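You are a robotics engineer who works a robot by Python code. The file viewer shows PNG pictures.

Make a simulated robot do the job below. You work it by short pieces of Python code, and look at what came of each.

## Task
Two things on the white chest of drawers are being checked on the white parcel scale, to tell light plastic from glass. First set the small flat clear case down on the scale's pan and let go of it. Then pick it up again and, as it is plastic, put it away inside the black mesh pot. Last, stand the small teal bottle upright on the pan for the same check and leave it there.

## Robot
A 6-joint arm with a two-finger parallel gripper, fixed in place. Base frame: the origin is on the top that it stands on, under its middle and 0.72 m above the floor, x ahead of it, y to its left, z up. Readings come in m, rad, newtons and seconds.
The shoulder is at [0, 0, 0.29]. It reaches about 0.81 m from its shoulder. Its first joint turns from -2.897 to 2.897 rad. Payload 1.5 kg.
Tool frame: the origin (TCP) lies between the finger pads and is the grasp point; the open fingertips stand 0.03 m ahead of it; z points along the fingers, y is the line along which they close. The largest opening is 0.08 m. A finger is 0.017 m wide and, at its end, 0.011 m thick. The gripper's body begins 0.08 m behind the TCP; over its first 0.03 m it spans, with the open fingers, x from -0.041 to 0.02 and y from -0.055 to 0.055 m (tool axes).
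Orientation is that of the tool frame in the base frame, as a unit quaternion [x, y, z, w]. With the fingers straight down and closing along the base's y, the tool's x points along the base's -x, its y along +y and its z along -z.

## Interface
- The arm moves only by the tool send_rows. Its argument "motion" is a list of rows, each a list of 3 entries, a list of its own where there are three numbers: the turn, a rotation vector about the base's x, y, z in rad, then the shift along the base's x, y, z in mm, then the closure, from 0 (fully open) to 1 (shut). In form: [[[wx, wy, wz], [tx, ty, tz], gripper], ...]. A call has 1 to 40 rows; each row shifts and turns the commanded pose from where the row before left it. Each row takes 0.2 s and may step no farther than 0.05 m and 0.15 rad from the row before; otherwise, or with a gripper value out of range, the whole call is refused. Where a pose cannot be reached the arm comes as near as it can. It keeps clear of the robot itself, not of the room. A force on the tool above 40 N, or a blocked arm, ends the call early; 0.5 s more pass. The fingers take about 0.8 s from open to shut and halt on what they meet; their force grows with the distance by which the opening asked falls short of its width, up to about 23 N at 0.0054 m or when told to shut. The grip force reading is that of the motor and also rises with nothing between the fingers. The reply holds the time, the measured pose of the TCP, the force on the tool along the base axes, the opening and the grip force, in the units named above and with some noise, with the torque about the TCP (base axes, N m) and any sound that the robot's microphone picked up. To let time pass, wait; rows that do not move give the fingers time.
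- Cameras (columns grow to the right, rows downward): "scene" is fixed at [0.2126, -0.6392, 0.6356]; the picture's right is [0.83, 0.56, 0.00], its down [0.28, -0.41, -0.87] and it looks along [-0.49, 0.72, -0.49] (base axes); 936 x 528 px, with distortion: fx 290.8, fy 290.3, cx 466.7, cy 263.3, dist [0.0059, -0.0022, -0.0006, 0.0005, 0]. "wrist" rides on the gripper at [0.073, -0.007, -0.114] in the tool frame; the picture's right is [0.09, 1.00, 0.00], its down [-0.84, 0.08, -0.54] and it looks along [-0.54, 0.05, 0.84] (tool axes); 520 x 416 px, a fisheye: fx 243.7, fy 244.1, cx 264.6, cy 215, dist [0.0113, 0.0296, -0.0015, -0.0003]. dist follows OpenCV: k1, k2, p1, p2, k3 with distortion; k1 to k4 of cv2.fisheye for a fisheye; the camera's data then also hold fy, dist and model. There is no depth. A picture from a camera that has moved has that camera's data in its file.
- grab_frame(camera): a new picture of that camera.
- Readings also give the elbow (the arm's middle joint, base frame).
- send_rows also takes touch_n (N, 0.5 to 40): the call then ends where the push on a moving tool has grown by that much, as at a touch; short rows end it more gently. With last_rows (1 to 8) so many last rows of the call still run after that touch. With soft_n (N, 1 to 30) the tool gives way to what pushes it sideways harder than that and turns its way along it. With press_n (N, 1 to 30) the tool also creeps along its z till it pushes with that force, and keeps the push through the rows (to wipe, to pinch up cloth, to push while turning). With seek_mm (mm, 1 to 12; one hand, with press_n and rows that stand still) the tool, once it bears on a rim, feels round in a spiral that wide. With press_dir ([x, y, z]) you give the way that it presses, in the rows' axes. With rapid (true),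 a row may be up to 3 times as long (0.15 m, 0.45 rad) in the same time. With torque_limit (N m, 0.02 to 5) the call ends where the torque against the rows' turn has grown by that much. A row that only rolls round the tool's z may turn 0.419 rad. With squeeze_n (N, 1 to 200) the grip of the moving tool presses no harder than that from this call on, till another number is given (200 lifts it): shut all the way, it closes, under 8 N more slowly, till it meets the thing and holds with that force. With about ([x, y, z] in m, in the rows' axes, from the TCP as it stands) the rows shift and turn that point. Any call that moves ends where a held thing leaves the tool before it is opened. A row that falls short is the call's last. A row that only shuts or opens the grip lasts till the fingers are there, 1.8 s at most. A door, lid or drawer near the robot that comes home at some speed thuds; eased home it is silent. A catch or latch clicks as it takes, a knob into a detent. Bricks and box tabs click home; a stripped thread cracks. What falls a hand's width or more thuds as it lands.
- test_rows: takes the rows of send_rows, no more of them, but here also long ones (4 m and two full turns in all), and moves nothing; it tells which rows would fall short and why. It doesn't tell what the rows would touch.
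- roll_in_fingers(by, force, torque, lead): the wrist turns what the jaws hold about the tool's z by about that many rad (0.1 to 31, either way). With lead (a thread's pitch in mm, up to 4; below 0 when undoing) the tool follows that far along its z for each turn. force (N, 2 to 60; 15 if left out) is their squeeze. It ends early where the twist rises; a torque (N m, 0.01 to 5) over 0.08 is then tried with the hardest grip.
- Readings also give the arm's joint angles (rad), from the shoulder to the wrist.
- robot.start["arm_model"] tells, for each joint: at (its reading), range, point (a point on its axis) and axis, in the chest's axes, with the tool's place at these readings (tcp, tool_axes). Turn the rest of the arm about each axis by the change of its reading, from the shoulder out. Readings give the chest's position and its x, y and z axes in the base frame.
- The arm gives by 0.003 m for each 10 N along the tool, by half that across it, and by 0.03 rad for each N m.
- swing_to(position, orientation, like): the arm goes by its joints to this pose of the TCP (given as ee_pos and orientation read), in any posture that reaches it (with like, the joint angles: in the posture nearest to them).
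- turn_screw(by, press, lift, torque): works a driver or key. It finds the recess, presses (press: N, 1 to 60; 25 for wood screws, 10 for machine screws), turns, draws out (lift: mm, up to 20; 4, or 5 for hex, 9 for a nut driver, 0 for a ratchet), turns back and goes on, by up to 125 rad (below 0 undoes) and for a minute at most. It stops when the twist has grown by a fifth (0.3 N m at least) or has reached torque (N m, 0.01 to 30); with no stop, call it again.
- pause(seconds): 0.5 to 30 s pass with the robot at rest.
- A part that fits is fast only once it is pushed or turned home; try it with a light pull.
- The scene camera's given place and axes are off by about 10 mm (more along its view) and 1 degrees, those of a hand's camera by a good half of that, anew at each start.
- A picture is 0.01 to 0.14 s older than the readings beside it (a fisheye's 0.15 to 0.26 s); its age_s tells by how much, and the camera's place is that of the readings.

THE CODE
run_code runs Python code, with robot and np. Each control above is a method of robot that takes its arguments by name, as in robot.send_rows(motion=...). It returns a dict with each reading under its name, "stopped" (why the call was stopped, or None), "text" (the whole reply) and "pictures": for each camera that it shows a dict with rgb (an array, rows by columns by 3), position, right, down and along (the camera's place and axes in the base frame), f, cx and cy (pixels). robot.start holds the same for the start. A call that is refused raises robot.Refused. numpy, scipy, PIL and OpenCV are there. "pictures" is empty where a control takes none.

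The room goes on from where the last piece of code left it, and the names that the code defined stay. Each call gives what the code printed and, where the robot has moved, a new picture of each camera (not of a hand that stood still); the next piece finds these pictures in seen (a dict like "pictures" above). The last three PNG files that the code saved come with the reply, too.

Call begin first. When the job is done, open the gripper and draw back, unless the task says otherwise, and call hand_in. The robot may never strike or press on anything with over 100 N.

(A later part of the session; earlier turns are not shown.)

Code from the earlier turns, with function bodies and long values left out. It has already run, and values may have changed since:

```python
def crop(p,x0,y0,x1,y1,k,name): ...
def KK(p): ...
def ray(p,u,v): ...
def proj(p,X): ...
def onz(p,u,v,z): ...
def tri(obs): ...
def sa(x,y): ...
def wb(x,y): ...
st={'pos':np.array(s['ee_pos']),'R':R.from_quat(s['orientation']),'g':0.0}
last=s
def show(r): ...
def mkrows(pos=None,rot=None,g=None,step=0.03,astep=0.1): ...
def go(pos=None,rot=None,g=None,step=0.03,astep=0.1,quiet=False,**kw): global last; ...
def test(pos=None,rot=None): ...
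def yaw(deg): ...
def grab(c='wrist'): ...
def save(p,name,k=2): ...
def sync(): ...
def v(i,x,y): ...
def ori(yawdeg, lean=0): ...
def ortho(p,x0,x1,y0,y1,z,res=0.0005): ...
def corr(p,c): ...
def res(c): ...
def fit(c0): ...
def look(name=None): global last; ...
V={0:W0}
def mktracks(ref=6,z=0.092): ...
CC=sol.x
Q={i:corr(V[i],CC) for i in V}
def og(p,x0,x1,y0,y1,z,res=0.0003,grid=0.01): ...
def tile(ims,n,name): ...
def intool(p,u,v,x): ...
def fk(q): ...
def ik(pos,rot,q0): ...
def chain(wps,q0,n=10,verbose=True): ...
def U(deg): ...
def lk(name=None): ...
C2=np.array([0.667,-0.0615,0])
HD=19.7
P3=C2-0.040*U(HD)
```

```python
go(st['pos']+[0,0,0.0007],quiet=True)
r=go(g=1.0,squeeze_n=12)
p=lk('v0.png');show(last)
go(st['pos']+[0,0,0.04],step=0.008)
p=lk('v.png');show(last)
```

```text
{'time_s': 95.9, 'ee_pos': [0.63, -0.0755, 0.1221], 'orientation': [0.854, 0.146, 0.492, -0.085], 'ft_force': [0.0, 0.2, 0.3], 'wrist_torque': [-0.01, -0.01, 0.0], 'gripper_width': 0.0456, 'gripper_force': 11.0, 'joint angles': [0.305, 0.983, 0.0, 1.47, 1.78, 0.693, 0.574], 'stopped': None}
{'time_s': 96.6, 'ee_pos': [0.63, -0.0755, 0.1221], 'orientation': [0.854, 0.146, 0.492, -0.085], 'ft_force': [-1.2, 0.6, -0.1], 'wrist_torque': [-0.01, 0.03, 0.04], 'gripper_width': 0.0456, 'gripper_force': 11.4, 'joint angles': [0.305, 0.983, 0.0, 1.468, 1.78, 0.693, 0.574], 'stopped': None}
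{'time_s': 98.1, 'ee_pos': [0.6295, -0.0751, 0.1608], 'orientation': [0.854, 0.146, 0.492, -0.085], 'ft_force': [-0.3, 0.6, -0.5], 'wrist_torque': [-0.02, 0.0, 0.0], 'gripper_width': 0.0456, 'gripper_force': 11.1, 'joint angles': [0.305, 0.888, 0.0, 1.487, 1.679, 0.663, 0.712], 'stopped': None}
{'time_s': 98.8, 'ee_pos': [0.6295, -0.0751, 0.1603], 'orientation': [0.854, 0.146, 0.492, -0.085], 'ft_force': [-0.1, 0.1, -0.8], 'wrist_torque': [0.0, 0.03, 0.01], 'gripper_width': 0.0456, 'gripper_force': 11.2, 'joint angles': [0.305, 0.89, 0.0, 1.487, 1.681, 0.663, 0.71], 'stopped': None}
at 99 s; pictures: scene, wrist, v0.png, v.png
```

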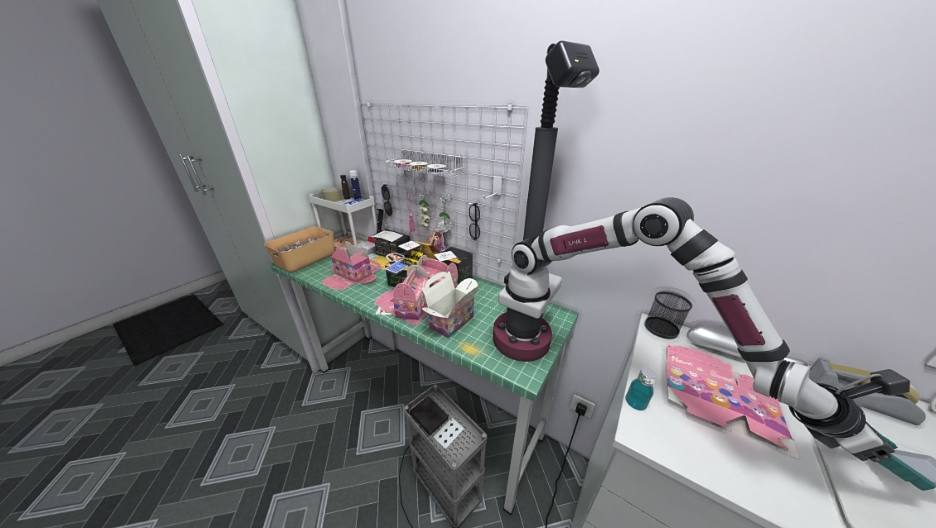

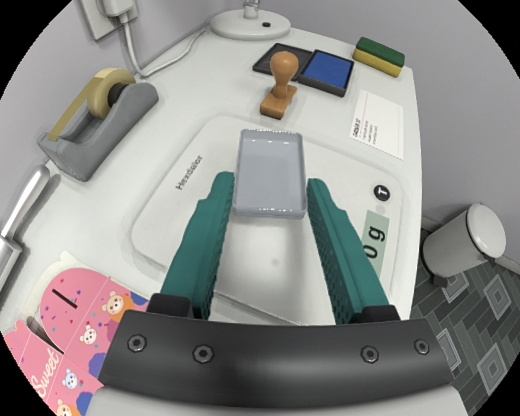

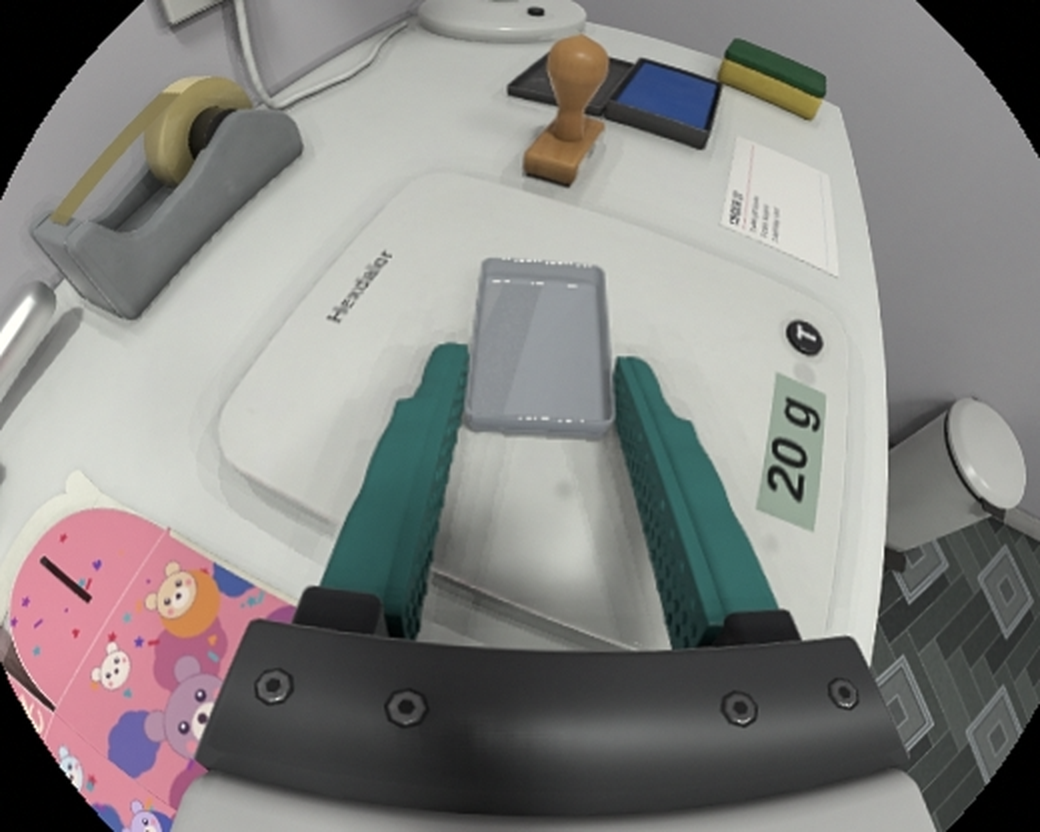

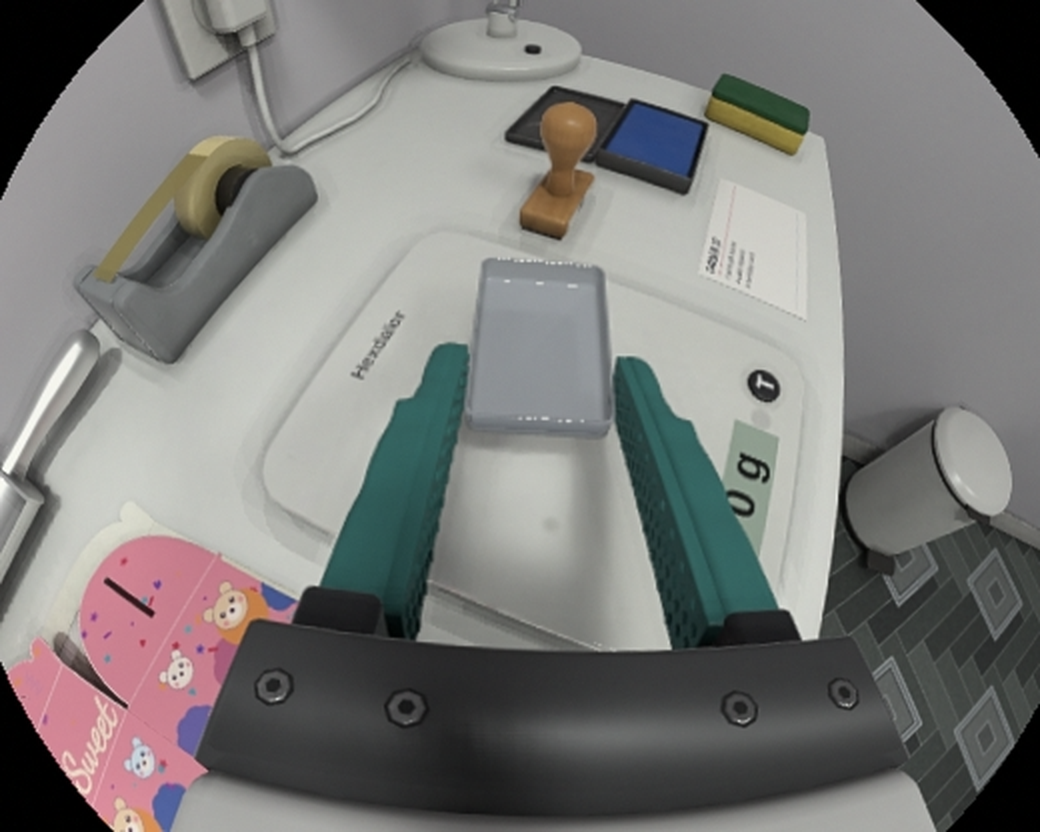

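```python
wps=[([0.58,-0.07,0.22],ori(-160,-50)),([0.42,-0.02,0.26],ori(-150,0)),([0.38,0.0,0.27],ori(-30,0)),([0.36,0.02,0.27],ori(90,0)),([0.332,0.12,0.275],ori(90,10)),([0.332,0.173,0.27],ori(90,10)),([0.332,0.173,0.18],ori(90,10))]
chain(wps,last['joint angles'])
for pos,rot in wps[:5]:
    r=go(pos,rot,step=0.02,astep=0.08,quiet=True)
    assert not r['stopped']
V[30]=look('v.png');Q[30]=corr(V[30],CC);show(last)
```

```text
[0.3  0.63 0.   1.62 1.17 0.58 1.25] err 0.0000 jump 0.06 j5 [1.17 1.65] j7 [0.75 1.25] j4 [1.51 1.62] wrist [ 0.418 -0.129  0.365]
[ 0.05  0.41  0.    1.51 -0.41  1.44  2.16] err 0.0000 jump 0.25 j5 [-0.41  0.92] j7 [1.48 2.16] j4 [1.51 1.63] wrist [ 0.42  -0.02   0.485]
[-0.    0.27  0.    1.68 -0.4   1.4   0.12] err 0.0000 jump 0.20 j5 [-0.41 -0.4 ] j7 [0.12 1.95] j4 [1.53 1.68] wrist [ 0.38  -0.     0.495]
[-0.06  0.21  0.    1.77 -0.39  1.37 -1.9 ] err 0.0000 jump 0.20 j5 [-0.4  -0.39] j7 [-1.9  -0.08] j4 [1.69 1.77] wrist [0.36  0.02  0.495]
[-0.24  0.15  0.    1.84 -0.18  1.31 -1.78] err 0.0000 jump 0.02 j5 [-0.37 -0.18] j7 [-1.89 -1.78] j4 [1.78 1.84] wrist [0.332 0.081 0.497]
[-0.38  0.2   0.    1.79 -0.17  1.28 -1.62] err 0.0000 jump 0.02 j5 [-0.18 -0.17] j7 [-1.76 -1.62] j4 [1.79 1.84] wrist [0.332 0.134 0.492]
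[-0.38  0.34  0.    1.95 -0.02  0.93 -1.59] err 0.0000 jump 0.04 j5 [-0.16 -0.02] j7 [-1.62 -1.59] j4 [1.81 1.95] wrist [0.332 0.134 0.402]
{'time_s': 116.9, 'ee_pos': [0.3313, 0.1177, 0.2751], 'orientation': [-0.703, 0.706, 0.063, 0.063], 'ft_force': [1.1, -0.4, -0.2], 'wrist_torque': [0.02, -0.02, -0.01], 'gripper_width': 0.0456, 'gripper_force': 11.0, 'joint angles': [-0.23, 0.143, 0.0, 1.848, -0.176, 1.318, -1.789], 'stopped': None}
at 117 s; pictures: scene, wrist, v.png
```

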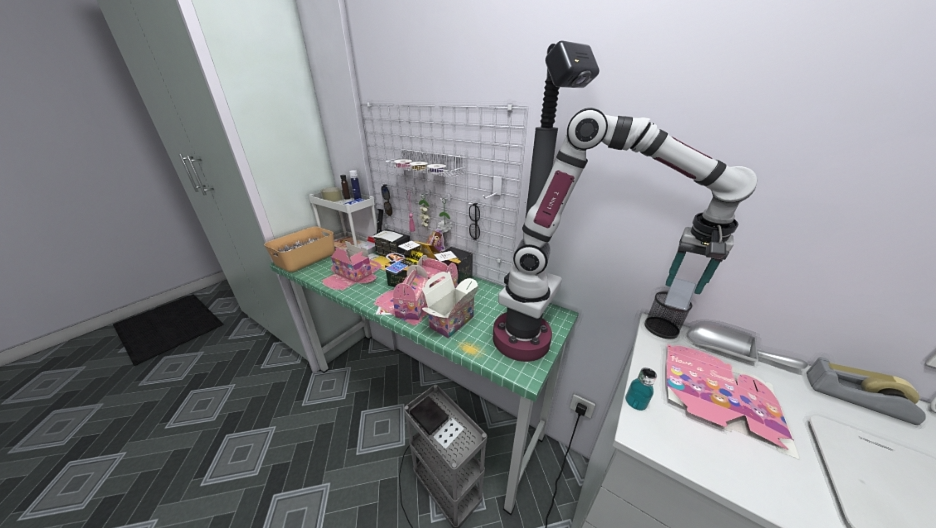

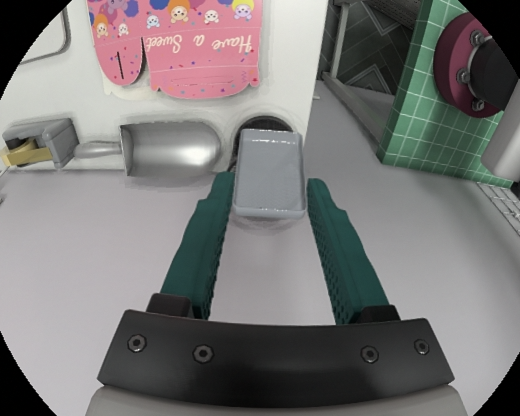

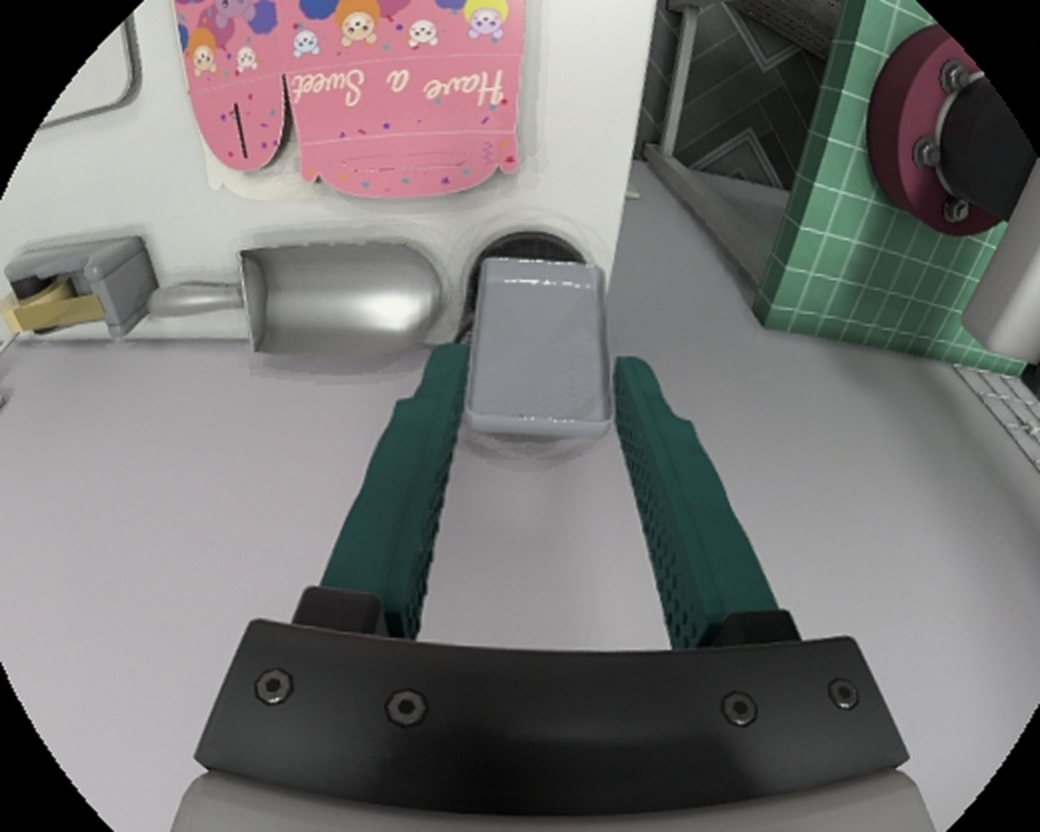

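```python
go([0.332,0.173,0.275],step=0.01,quiet=True)
go([0.332,0.173,0.262],step=0.005,quiet=True,touch_n=3)
V[31]=look();Q[31]=corr(V[31],CC);show(last)
crop(V[31],180,60,360,240,6,'v.png')
tile([og(Q[i],0.27,0.39,0.115,0.235,0.176,0.00025) for i in (31,13)],2,'a.png')
S=grab('scene');crop(S,630,240,740,350,8,'b.png')
```

```text
{'time_s': 120.2, 'ee_pos': [0.3312, 0.1712, 0.2622], 'orientation': [-0.703, 0.706, 0.063, 0.063], 'ft_force': [-1.2, -0.7, -0.6], 'wrist_torque': [-0.01, 0.01, 0.0], 'gripper_width': 0.0456, 'gripper_force': 11.4, 'joint angles': [-0.379, 0.206, 0.0, 1.81, -0.159, 1.257, -1.625], 'stopped': None}
at 120 s; pictures: scene, wrist, v.png, a.png, b.png
```

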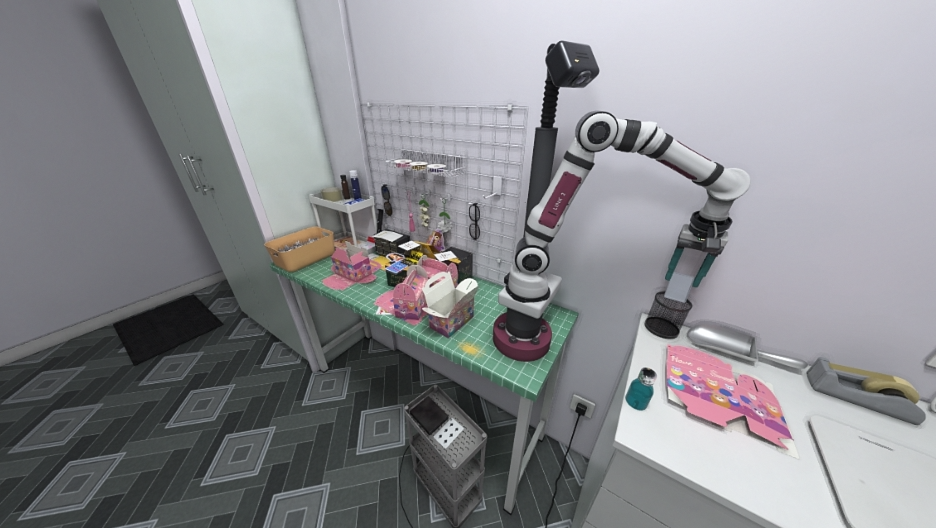

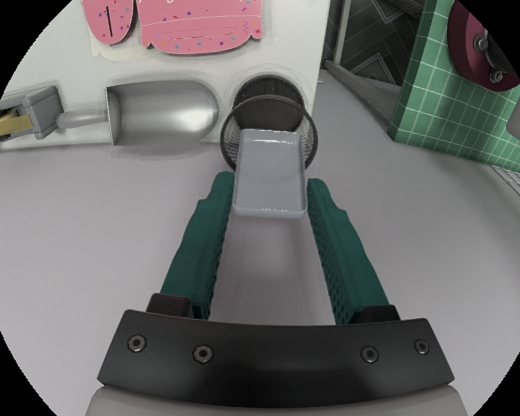

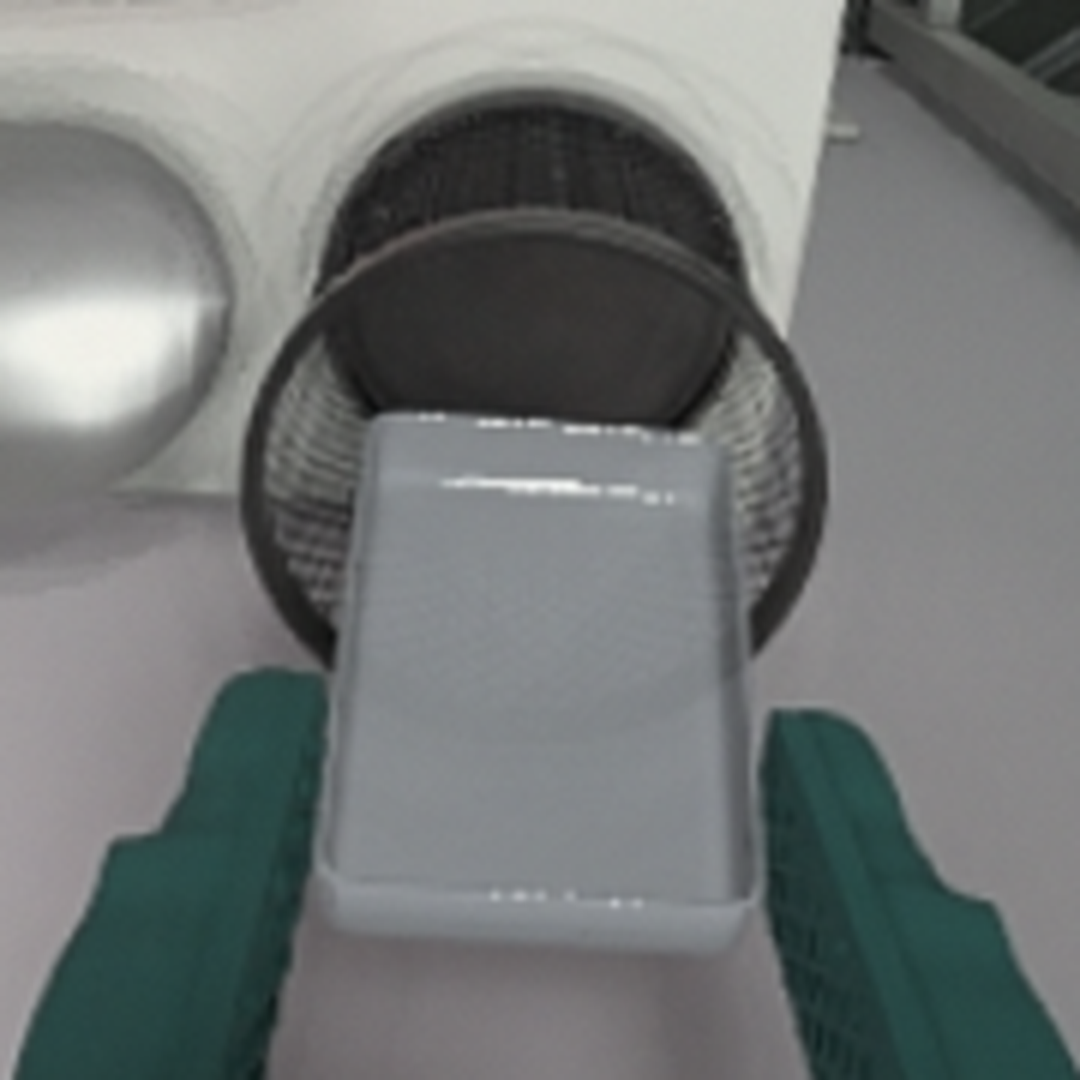

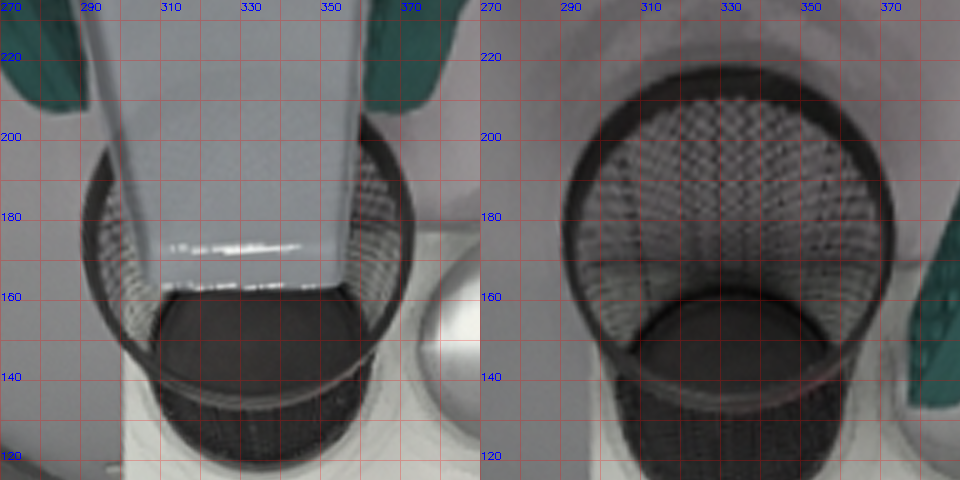

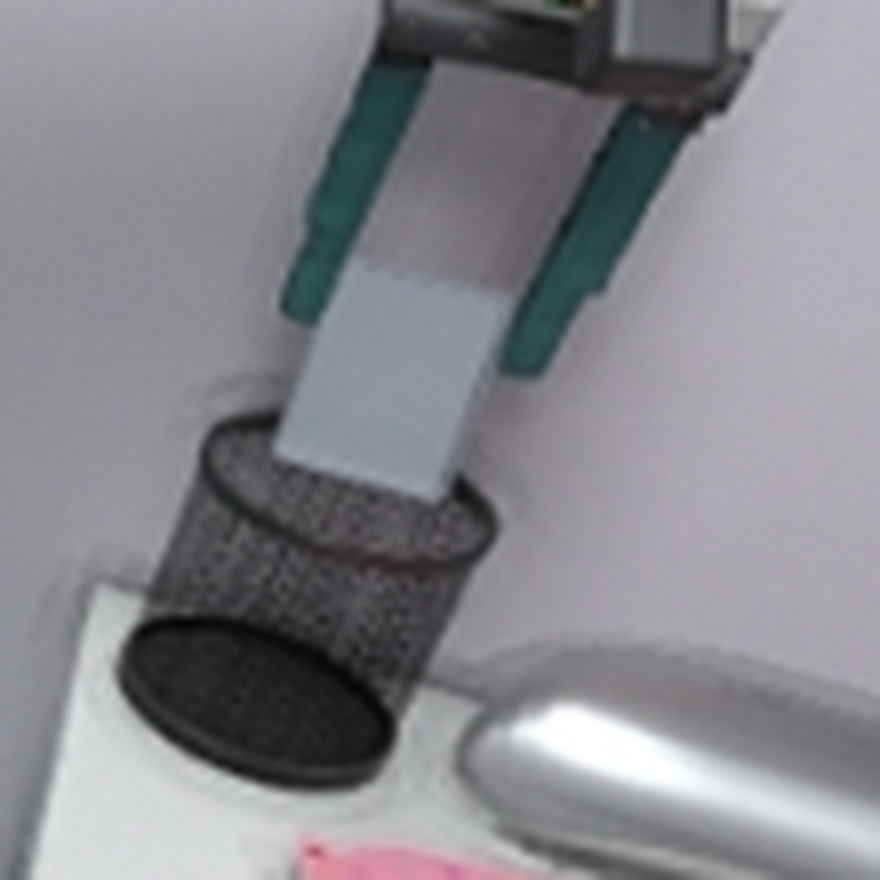

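```python
r=go([0.3325,0.173,0.212],step=0.003,quiet=True,touch_n=2.5)
V[32]=look();Q[32]=corr(V[32],CC);show(last)
crop(V[32],180,80,360,260,6,'v.png')
tile([og(Q[32],0.27,0.39,0.115,0.235,z,0.00025) for z in (0.176,0.181)],2,'a.png')
S=grab('scene');crop(S,630,240,740,350,8,'b.png')
```

```text
{'time_s': 124.7, 'ee_pos': [0.3316, 0.1726, 0.2141], 'orientation': [-0.703, 0.706, 0.063, 0.063], 'ft_force': [-0.2, -0.2, -0.4], 'wrist_torque': [0.02, 0.02, 0.0], 'gripper_width': 0.0456, 'gripper_force': 11.5, 'joint angles': [-0.379, 0.274, 0.0, 1.906, -0.073, 1.061, -1.6], 'stopped': None}
at 125 s; pictures: scene, wrist, v.png, a.png, b.png
```

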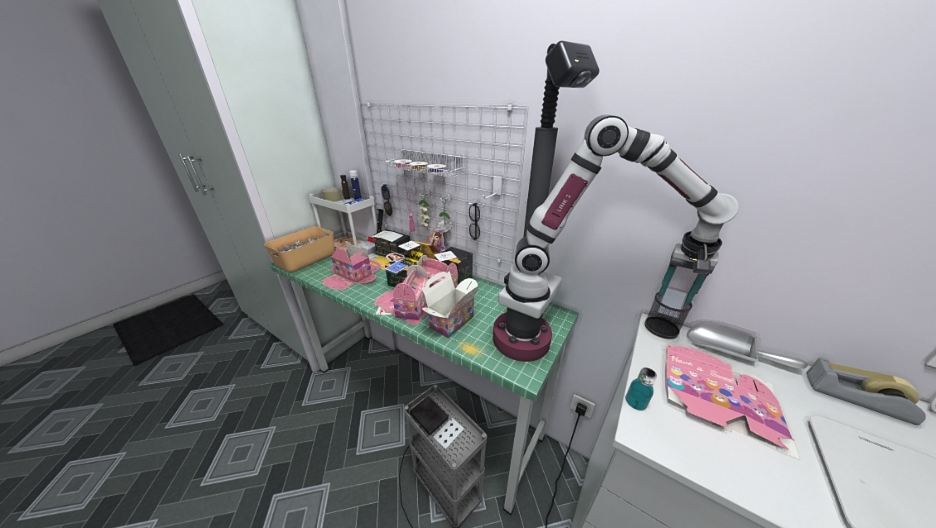

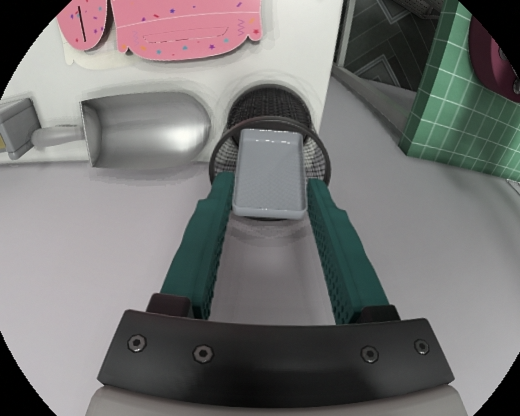

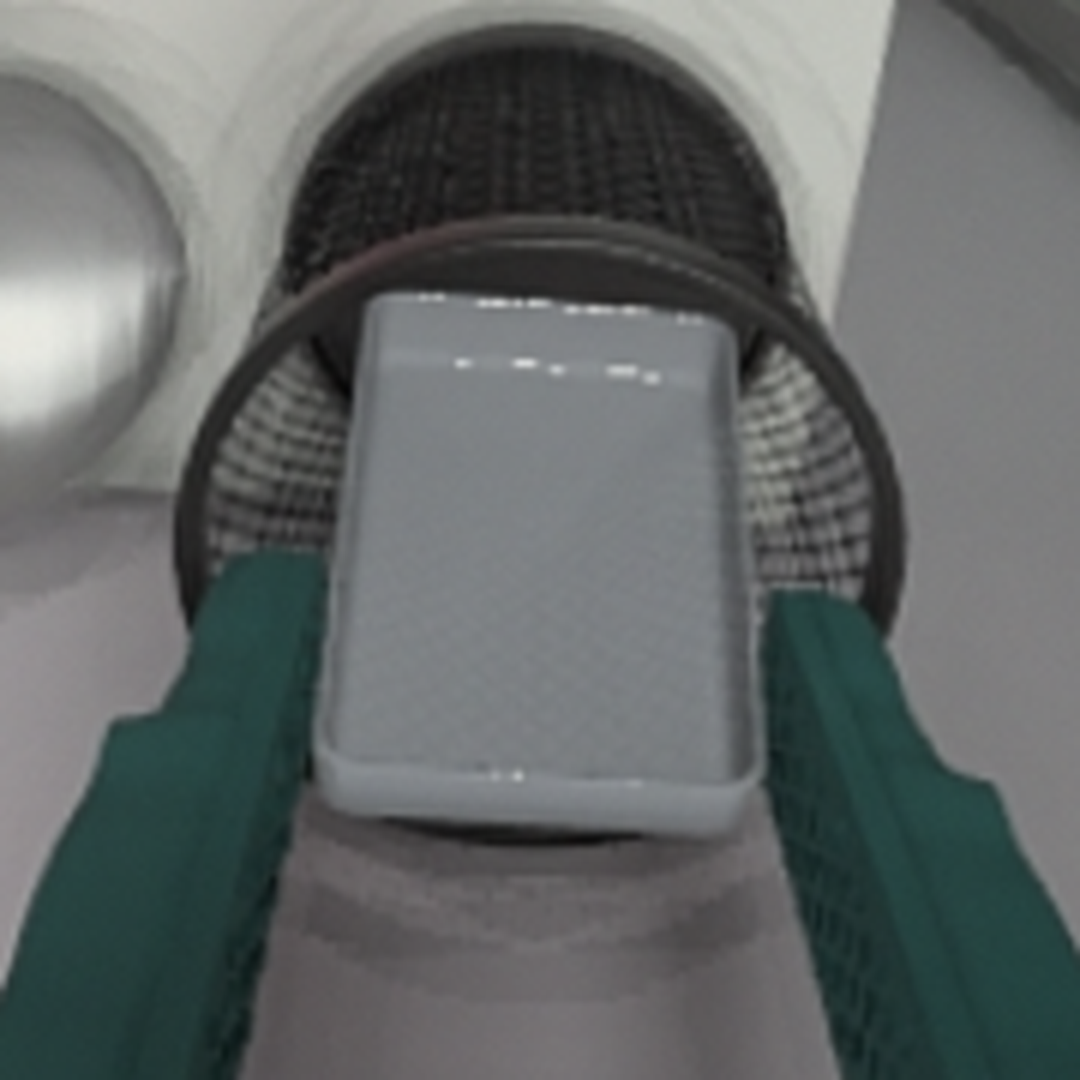

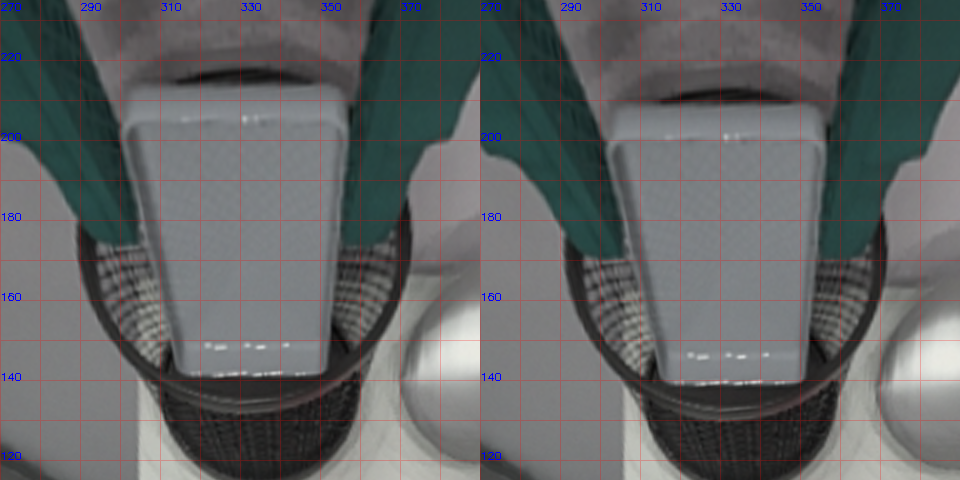

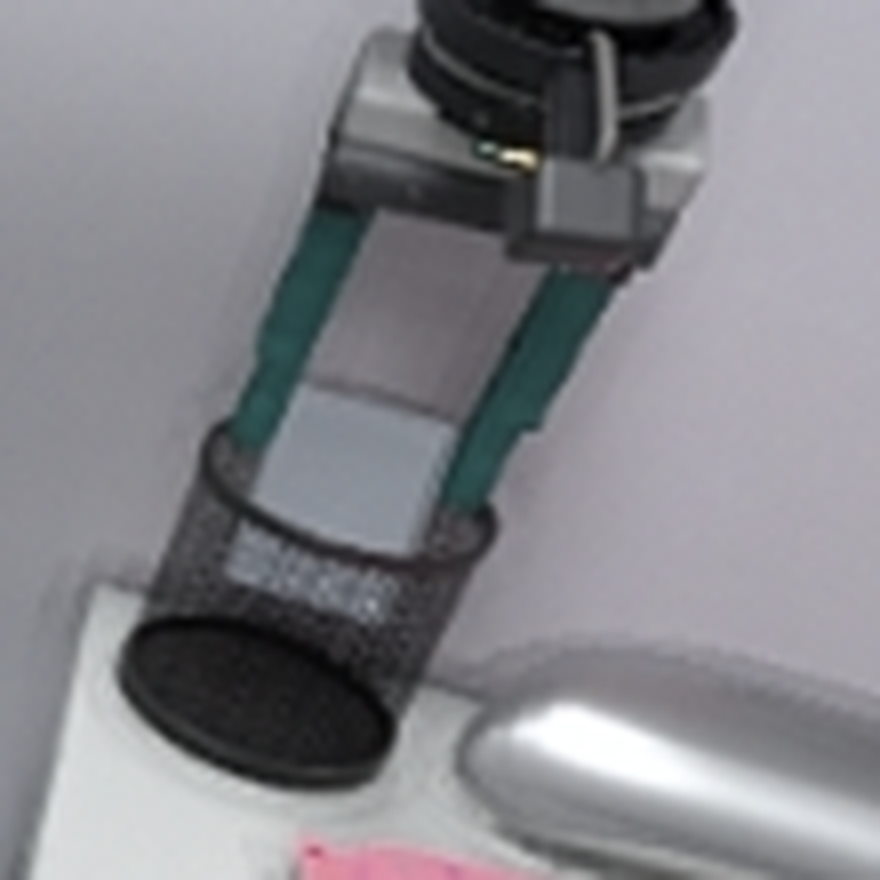

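```python
r=go([0.3327,0.173,0.176],step=0.0015,quiet=True,touch_n=2.5)
V[33]=look();Q[33]=corr(V[33],CC);show(last)
crop(V[33],170,80,370,280,5,'v.png')
S=grab('scene');crop(S,630,240,740,350,8,'b.png')
```

```text
time_s: 130.3
ee_pos: [0.3322, 0.1696, 0.181]
orientation: [-0.703, 0.706, 0.063, 0.063]
ft_force: [-0.9, 0.8, -0.6]
wrist_torque: [0.0, -0.02, 0.0]
gripper_width: 0.0456
gripper_force: 11.6
joint angles: [-0.375, 0.335, 0.0, 1.953, -0.014, 0.935, -1.597]
elbow: [0.1181, 0.0479, 0.5626]
joints allow a turn about the tool's z of: [4.538, -1.396]
chest position: [0.0006, 0.0002, 0.2914]
chest axes: [[1.0, 0.0, 0.0], [0.0, 1.0, 0.0], [0.0, 0.0, 1.0]]
stopped in row 25: the force on the tool changed by as much as was asked; the commanded pose now lies on the row's line, as far along as the tool got
{'time_s': 131.0, 'ee_pos': [0.3322, 0.1696, 0.1813], 'orientation': [-0.703, 0.706, 0.062, 0.063], 'ft_force': [0.6, 0.1, -0.8], 'wrist_torque': [0.0, -0.02, -0.02], 'gripper_width': 0.0456, 'gripper_force': 11.2, 'joint angles': [-0.375, 0.333, 0.0, 1.953, -0.016, 0.935, -1.597], 'stopped': None}
at 131 s; pictures: scene, wrist, v.png, b.png
```

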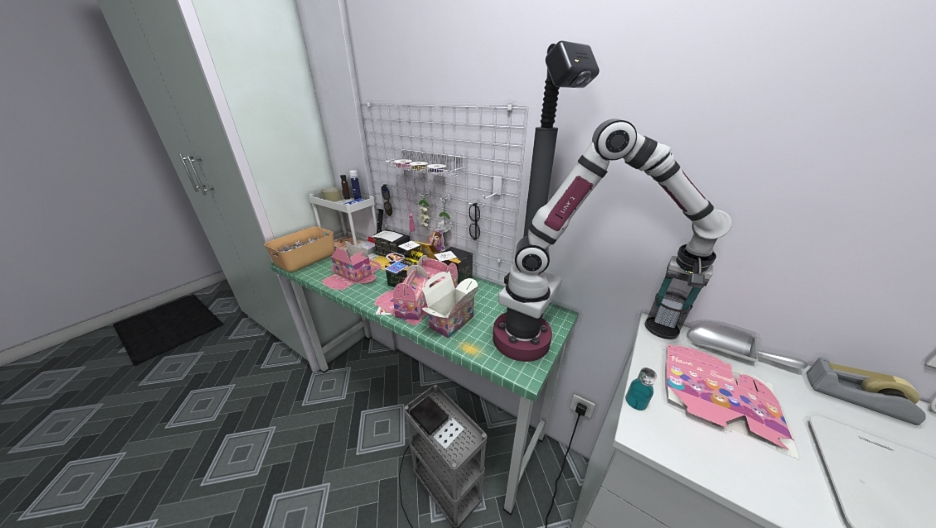

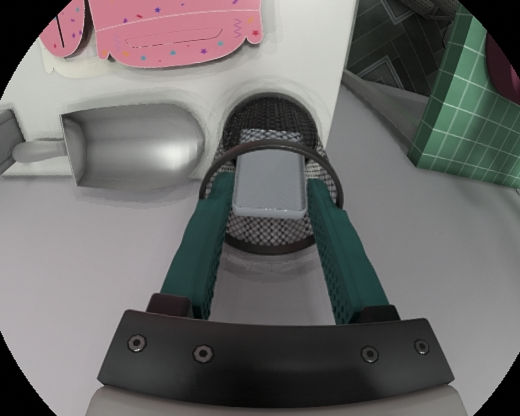

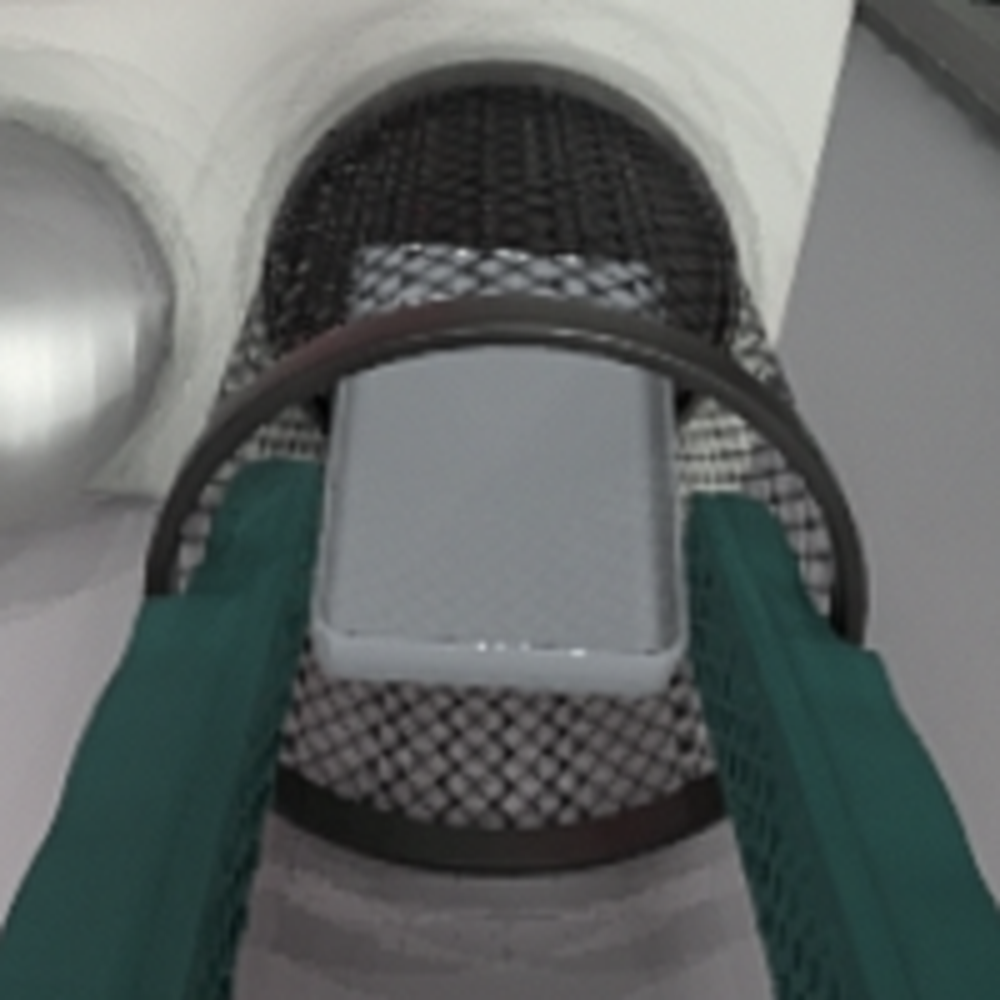

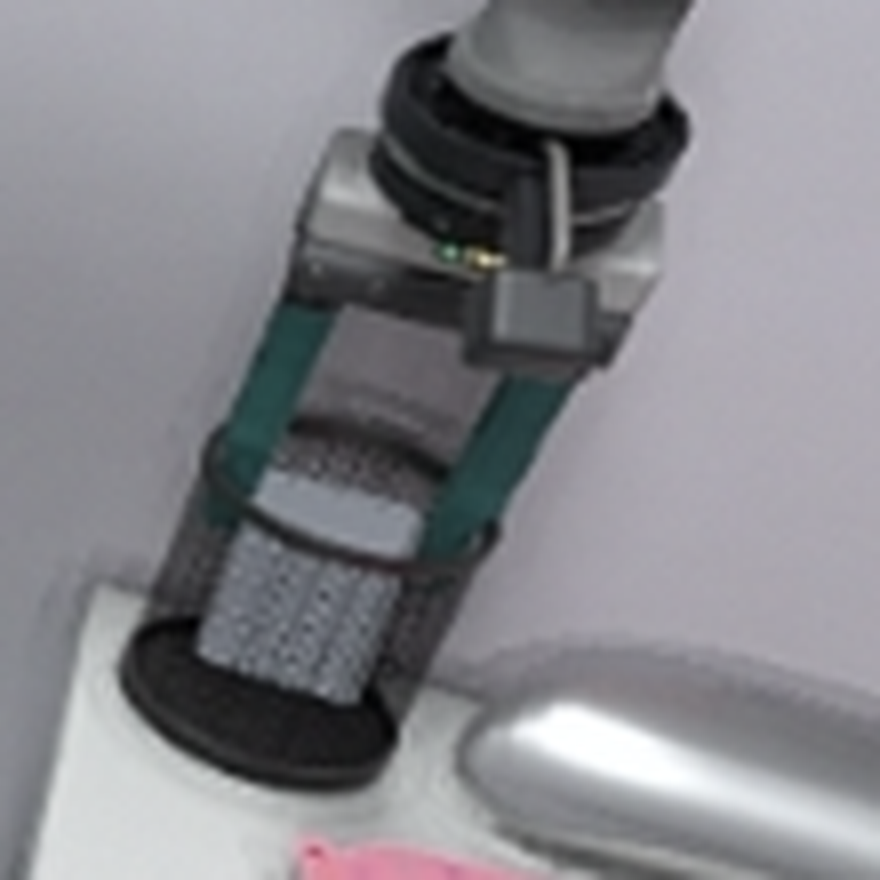

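```python
print(fk(last['joint angles'])[0])
go(st['pos']+[0,0.002,0.0005],step=0.001,quiet=True)
r=go(g=0.385)
r=robot.pause(seconds=1.0);print(r['text'])
V[34]=look();crop(V[34],170,80,370,280,5,'v.png')
S=grab('scene');crop(S,630,240,740,350,8,'b.png')
```

```text
[0.333  0.1709 0.1827]
{'time_s': 132.2, 'ee_pos': [0.3312, 0.1738, 0.1822], 'orientation': [-0.703, 0.706, 0.062, 0.063], 'ft_force': [-0.3, -0.1, -0.1], 'wrist_torque': [-0.02, -0.01, -0.02], 'gripper_width': 0.0472, 'gripper_force': 0.1, 'joint angles': [-0.38, 0.332, 0.0, 1.953, -0.017, 0.937, -1.592], 'stopped': None}
time_s: 133.2
ee_pos: [0.3312, 0.1738, 0.1822]
orientation: [-0.703, 0.706, 0.062, 0.063]
ft_force: [0.1, 0.2, -1.2]
mean force: [-0.58, 0.28, 0.16]
wrist_torque: [-0.02, -0.01, -0.02]
gripper_width: 0.0466
gripper_force: 0.1
joint angles: [-0.38, 0.332, 0.0, 1.953, -0.017, 0.937, -1.59]
elbow: [0.1175, 0.0482, 0.5639]
chest position: [0.0006, 0.0002, 0.2914]
chest axes: [[1.0, 0.0, 0.0], [0.0, 1.0, 0.0], [0.0, 0.0, 1.0]]
at 134 s; pictures: scene, wrist, v.png, b.png
```

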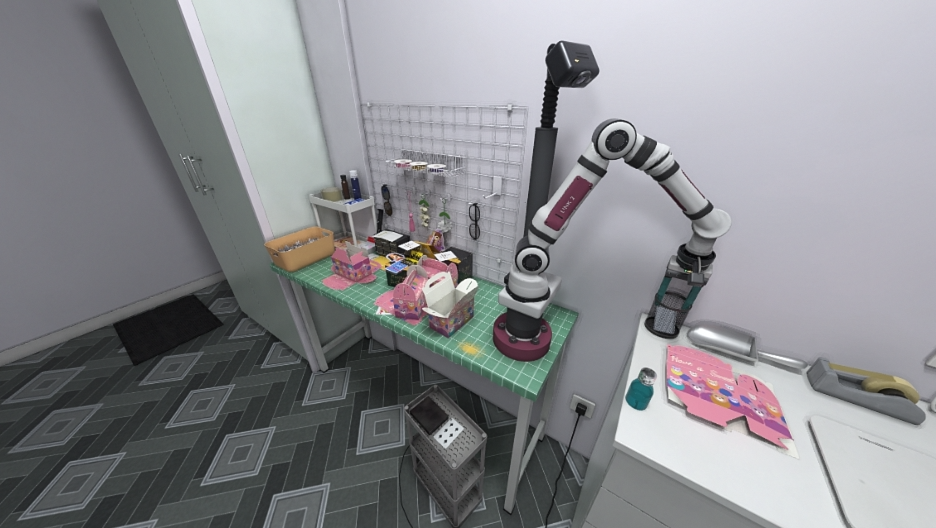

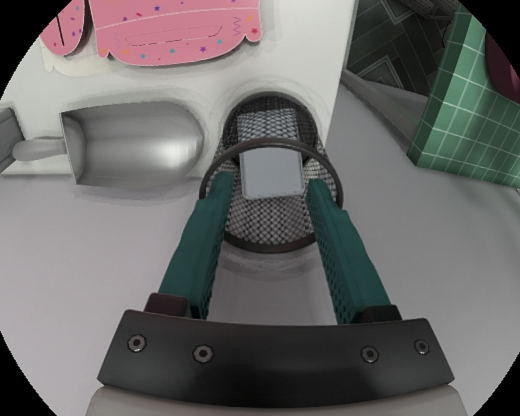

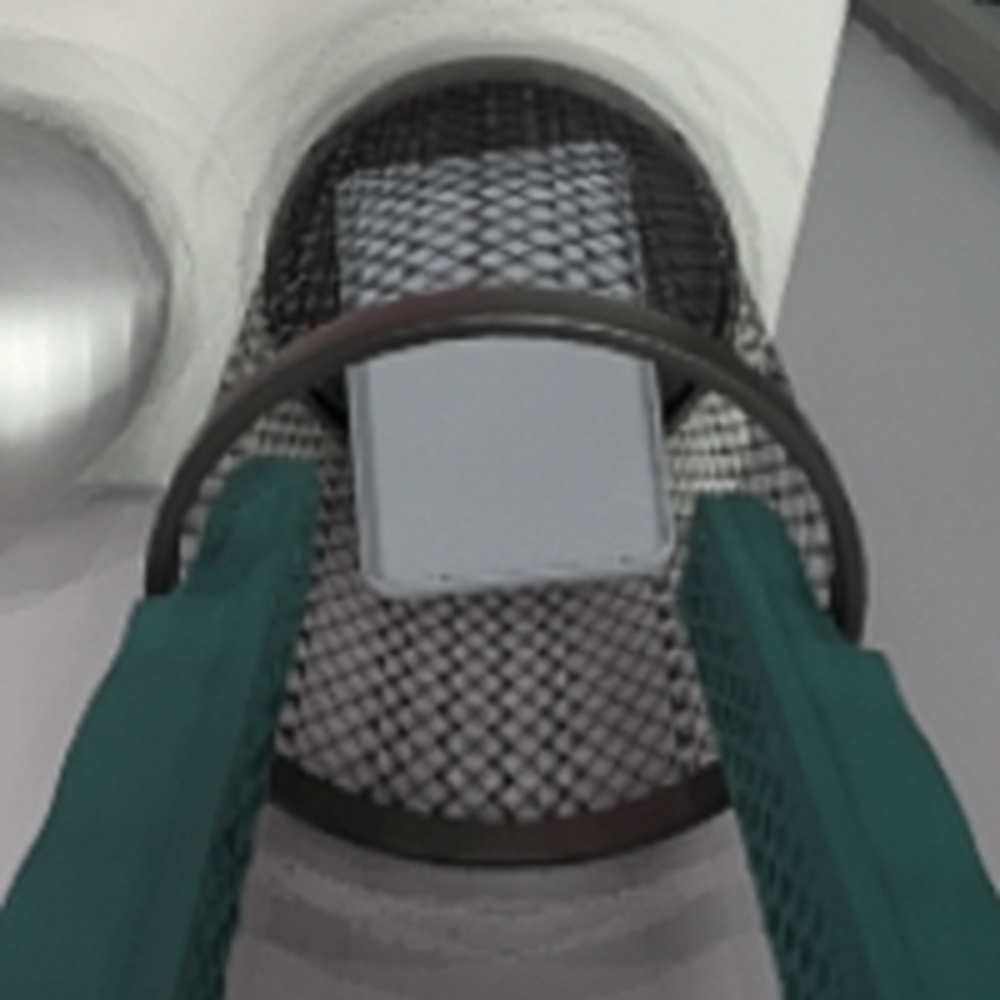

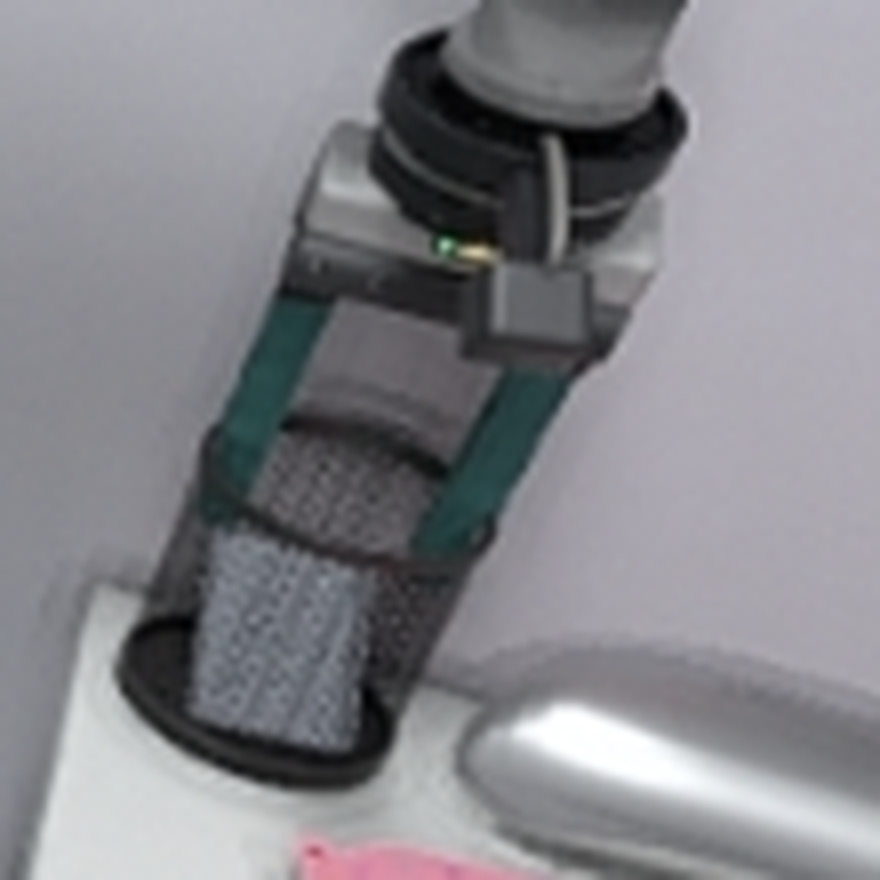

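```python
go(g=0.5);show(robot.pause(seconds=0.6))
go(st['pos']+[0,-0.002,0.015],step=0.003,quiet=True)
V[35]=look();crop(V[35],170,80,370,280,5,'v.png');show(last)
S=grab('scene');crop(S,630,240,740,350,8,'b.png')
```

```text
{'time_s': 134.5, 'ee_pos': [0.3312, 0.1738, 0.1821], 'orientation': [-0.703, 0.706, 0.062, 0.063], 'ft_force': [-0.7, 0.6, 0.0], 'wrist_torque': [-0.01, 0.03, 0.04], 'gripper_width': 0.0421, 'gripper_force': 0.1, 'joint angles': [-0.382, 0.332, 0.0, 1.953, -0.019, 0.937, -1.59], 'stopped': None}
{'time_s': 135.1, 'ee_pos': [0.3312, 0.1738, 0.1821], 'orientation': [-0.703, 0.706, 0.062, 0.063], 'ft_force': [0.2, -0.9, -0.5], 'wrist_torque': [0.02, 0.0, -0.01], 'gripper_width': 0.0448, 'gripper_force': 0.1, 'joint angles': [-0.38, 0.332, 0.0, 1.953, -0.019, 0.937, -1.59], 'stopped': None}
{'time_s': 137.3, 'ee_pos': [0.3315, 0.1716, 0.1974], 'orientation': [-0.703, 0.706, 0.062, 0.063], 'ft_force': [0.7, -0.5, 0.4], 'wrist_torque': [0.0, 0.04, 0.02], 'gripper_width': 0.0399, 'gripper_force': 0.1, 'joint angles': [-0.379, 0.302, 0.0, 1.932, -0.045, 0.997, -1.595], 'stopped': None}
at 137 s; pictures: scene, wrist, v.png, b.png
```

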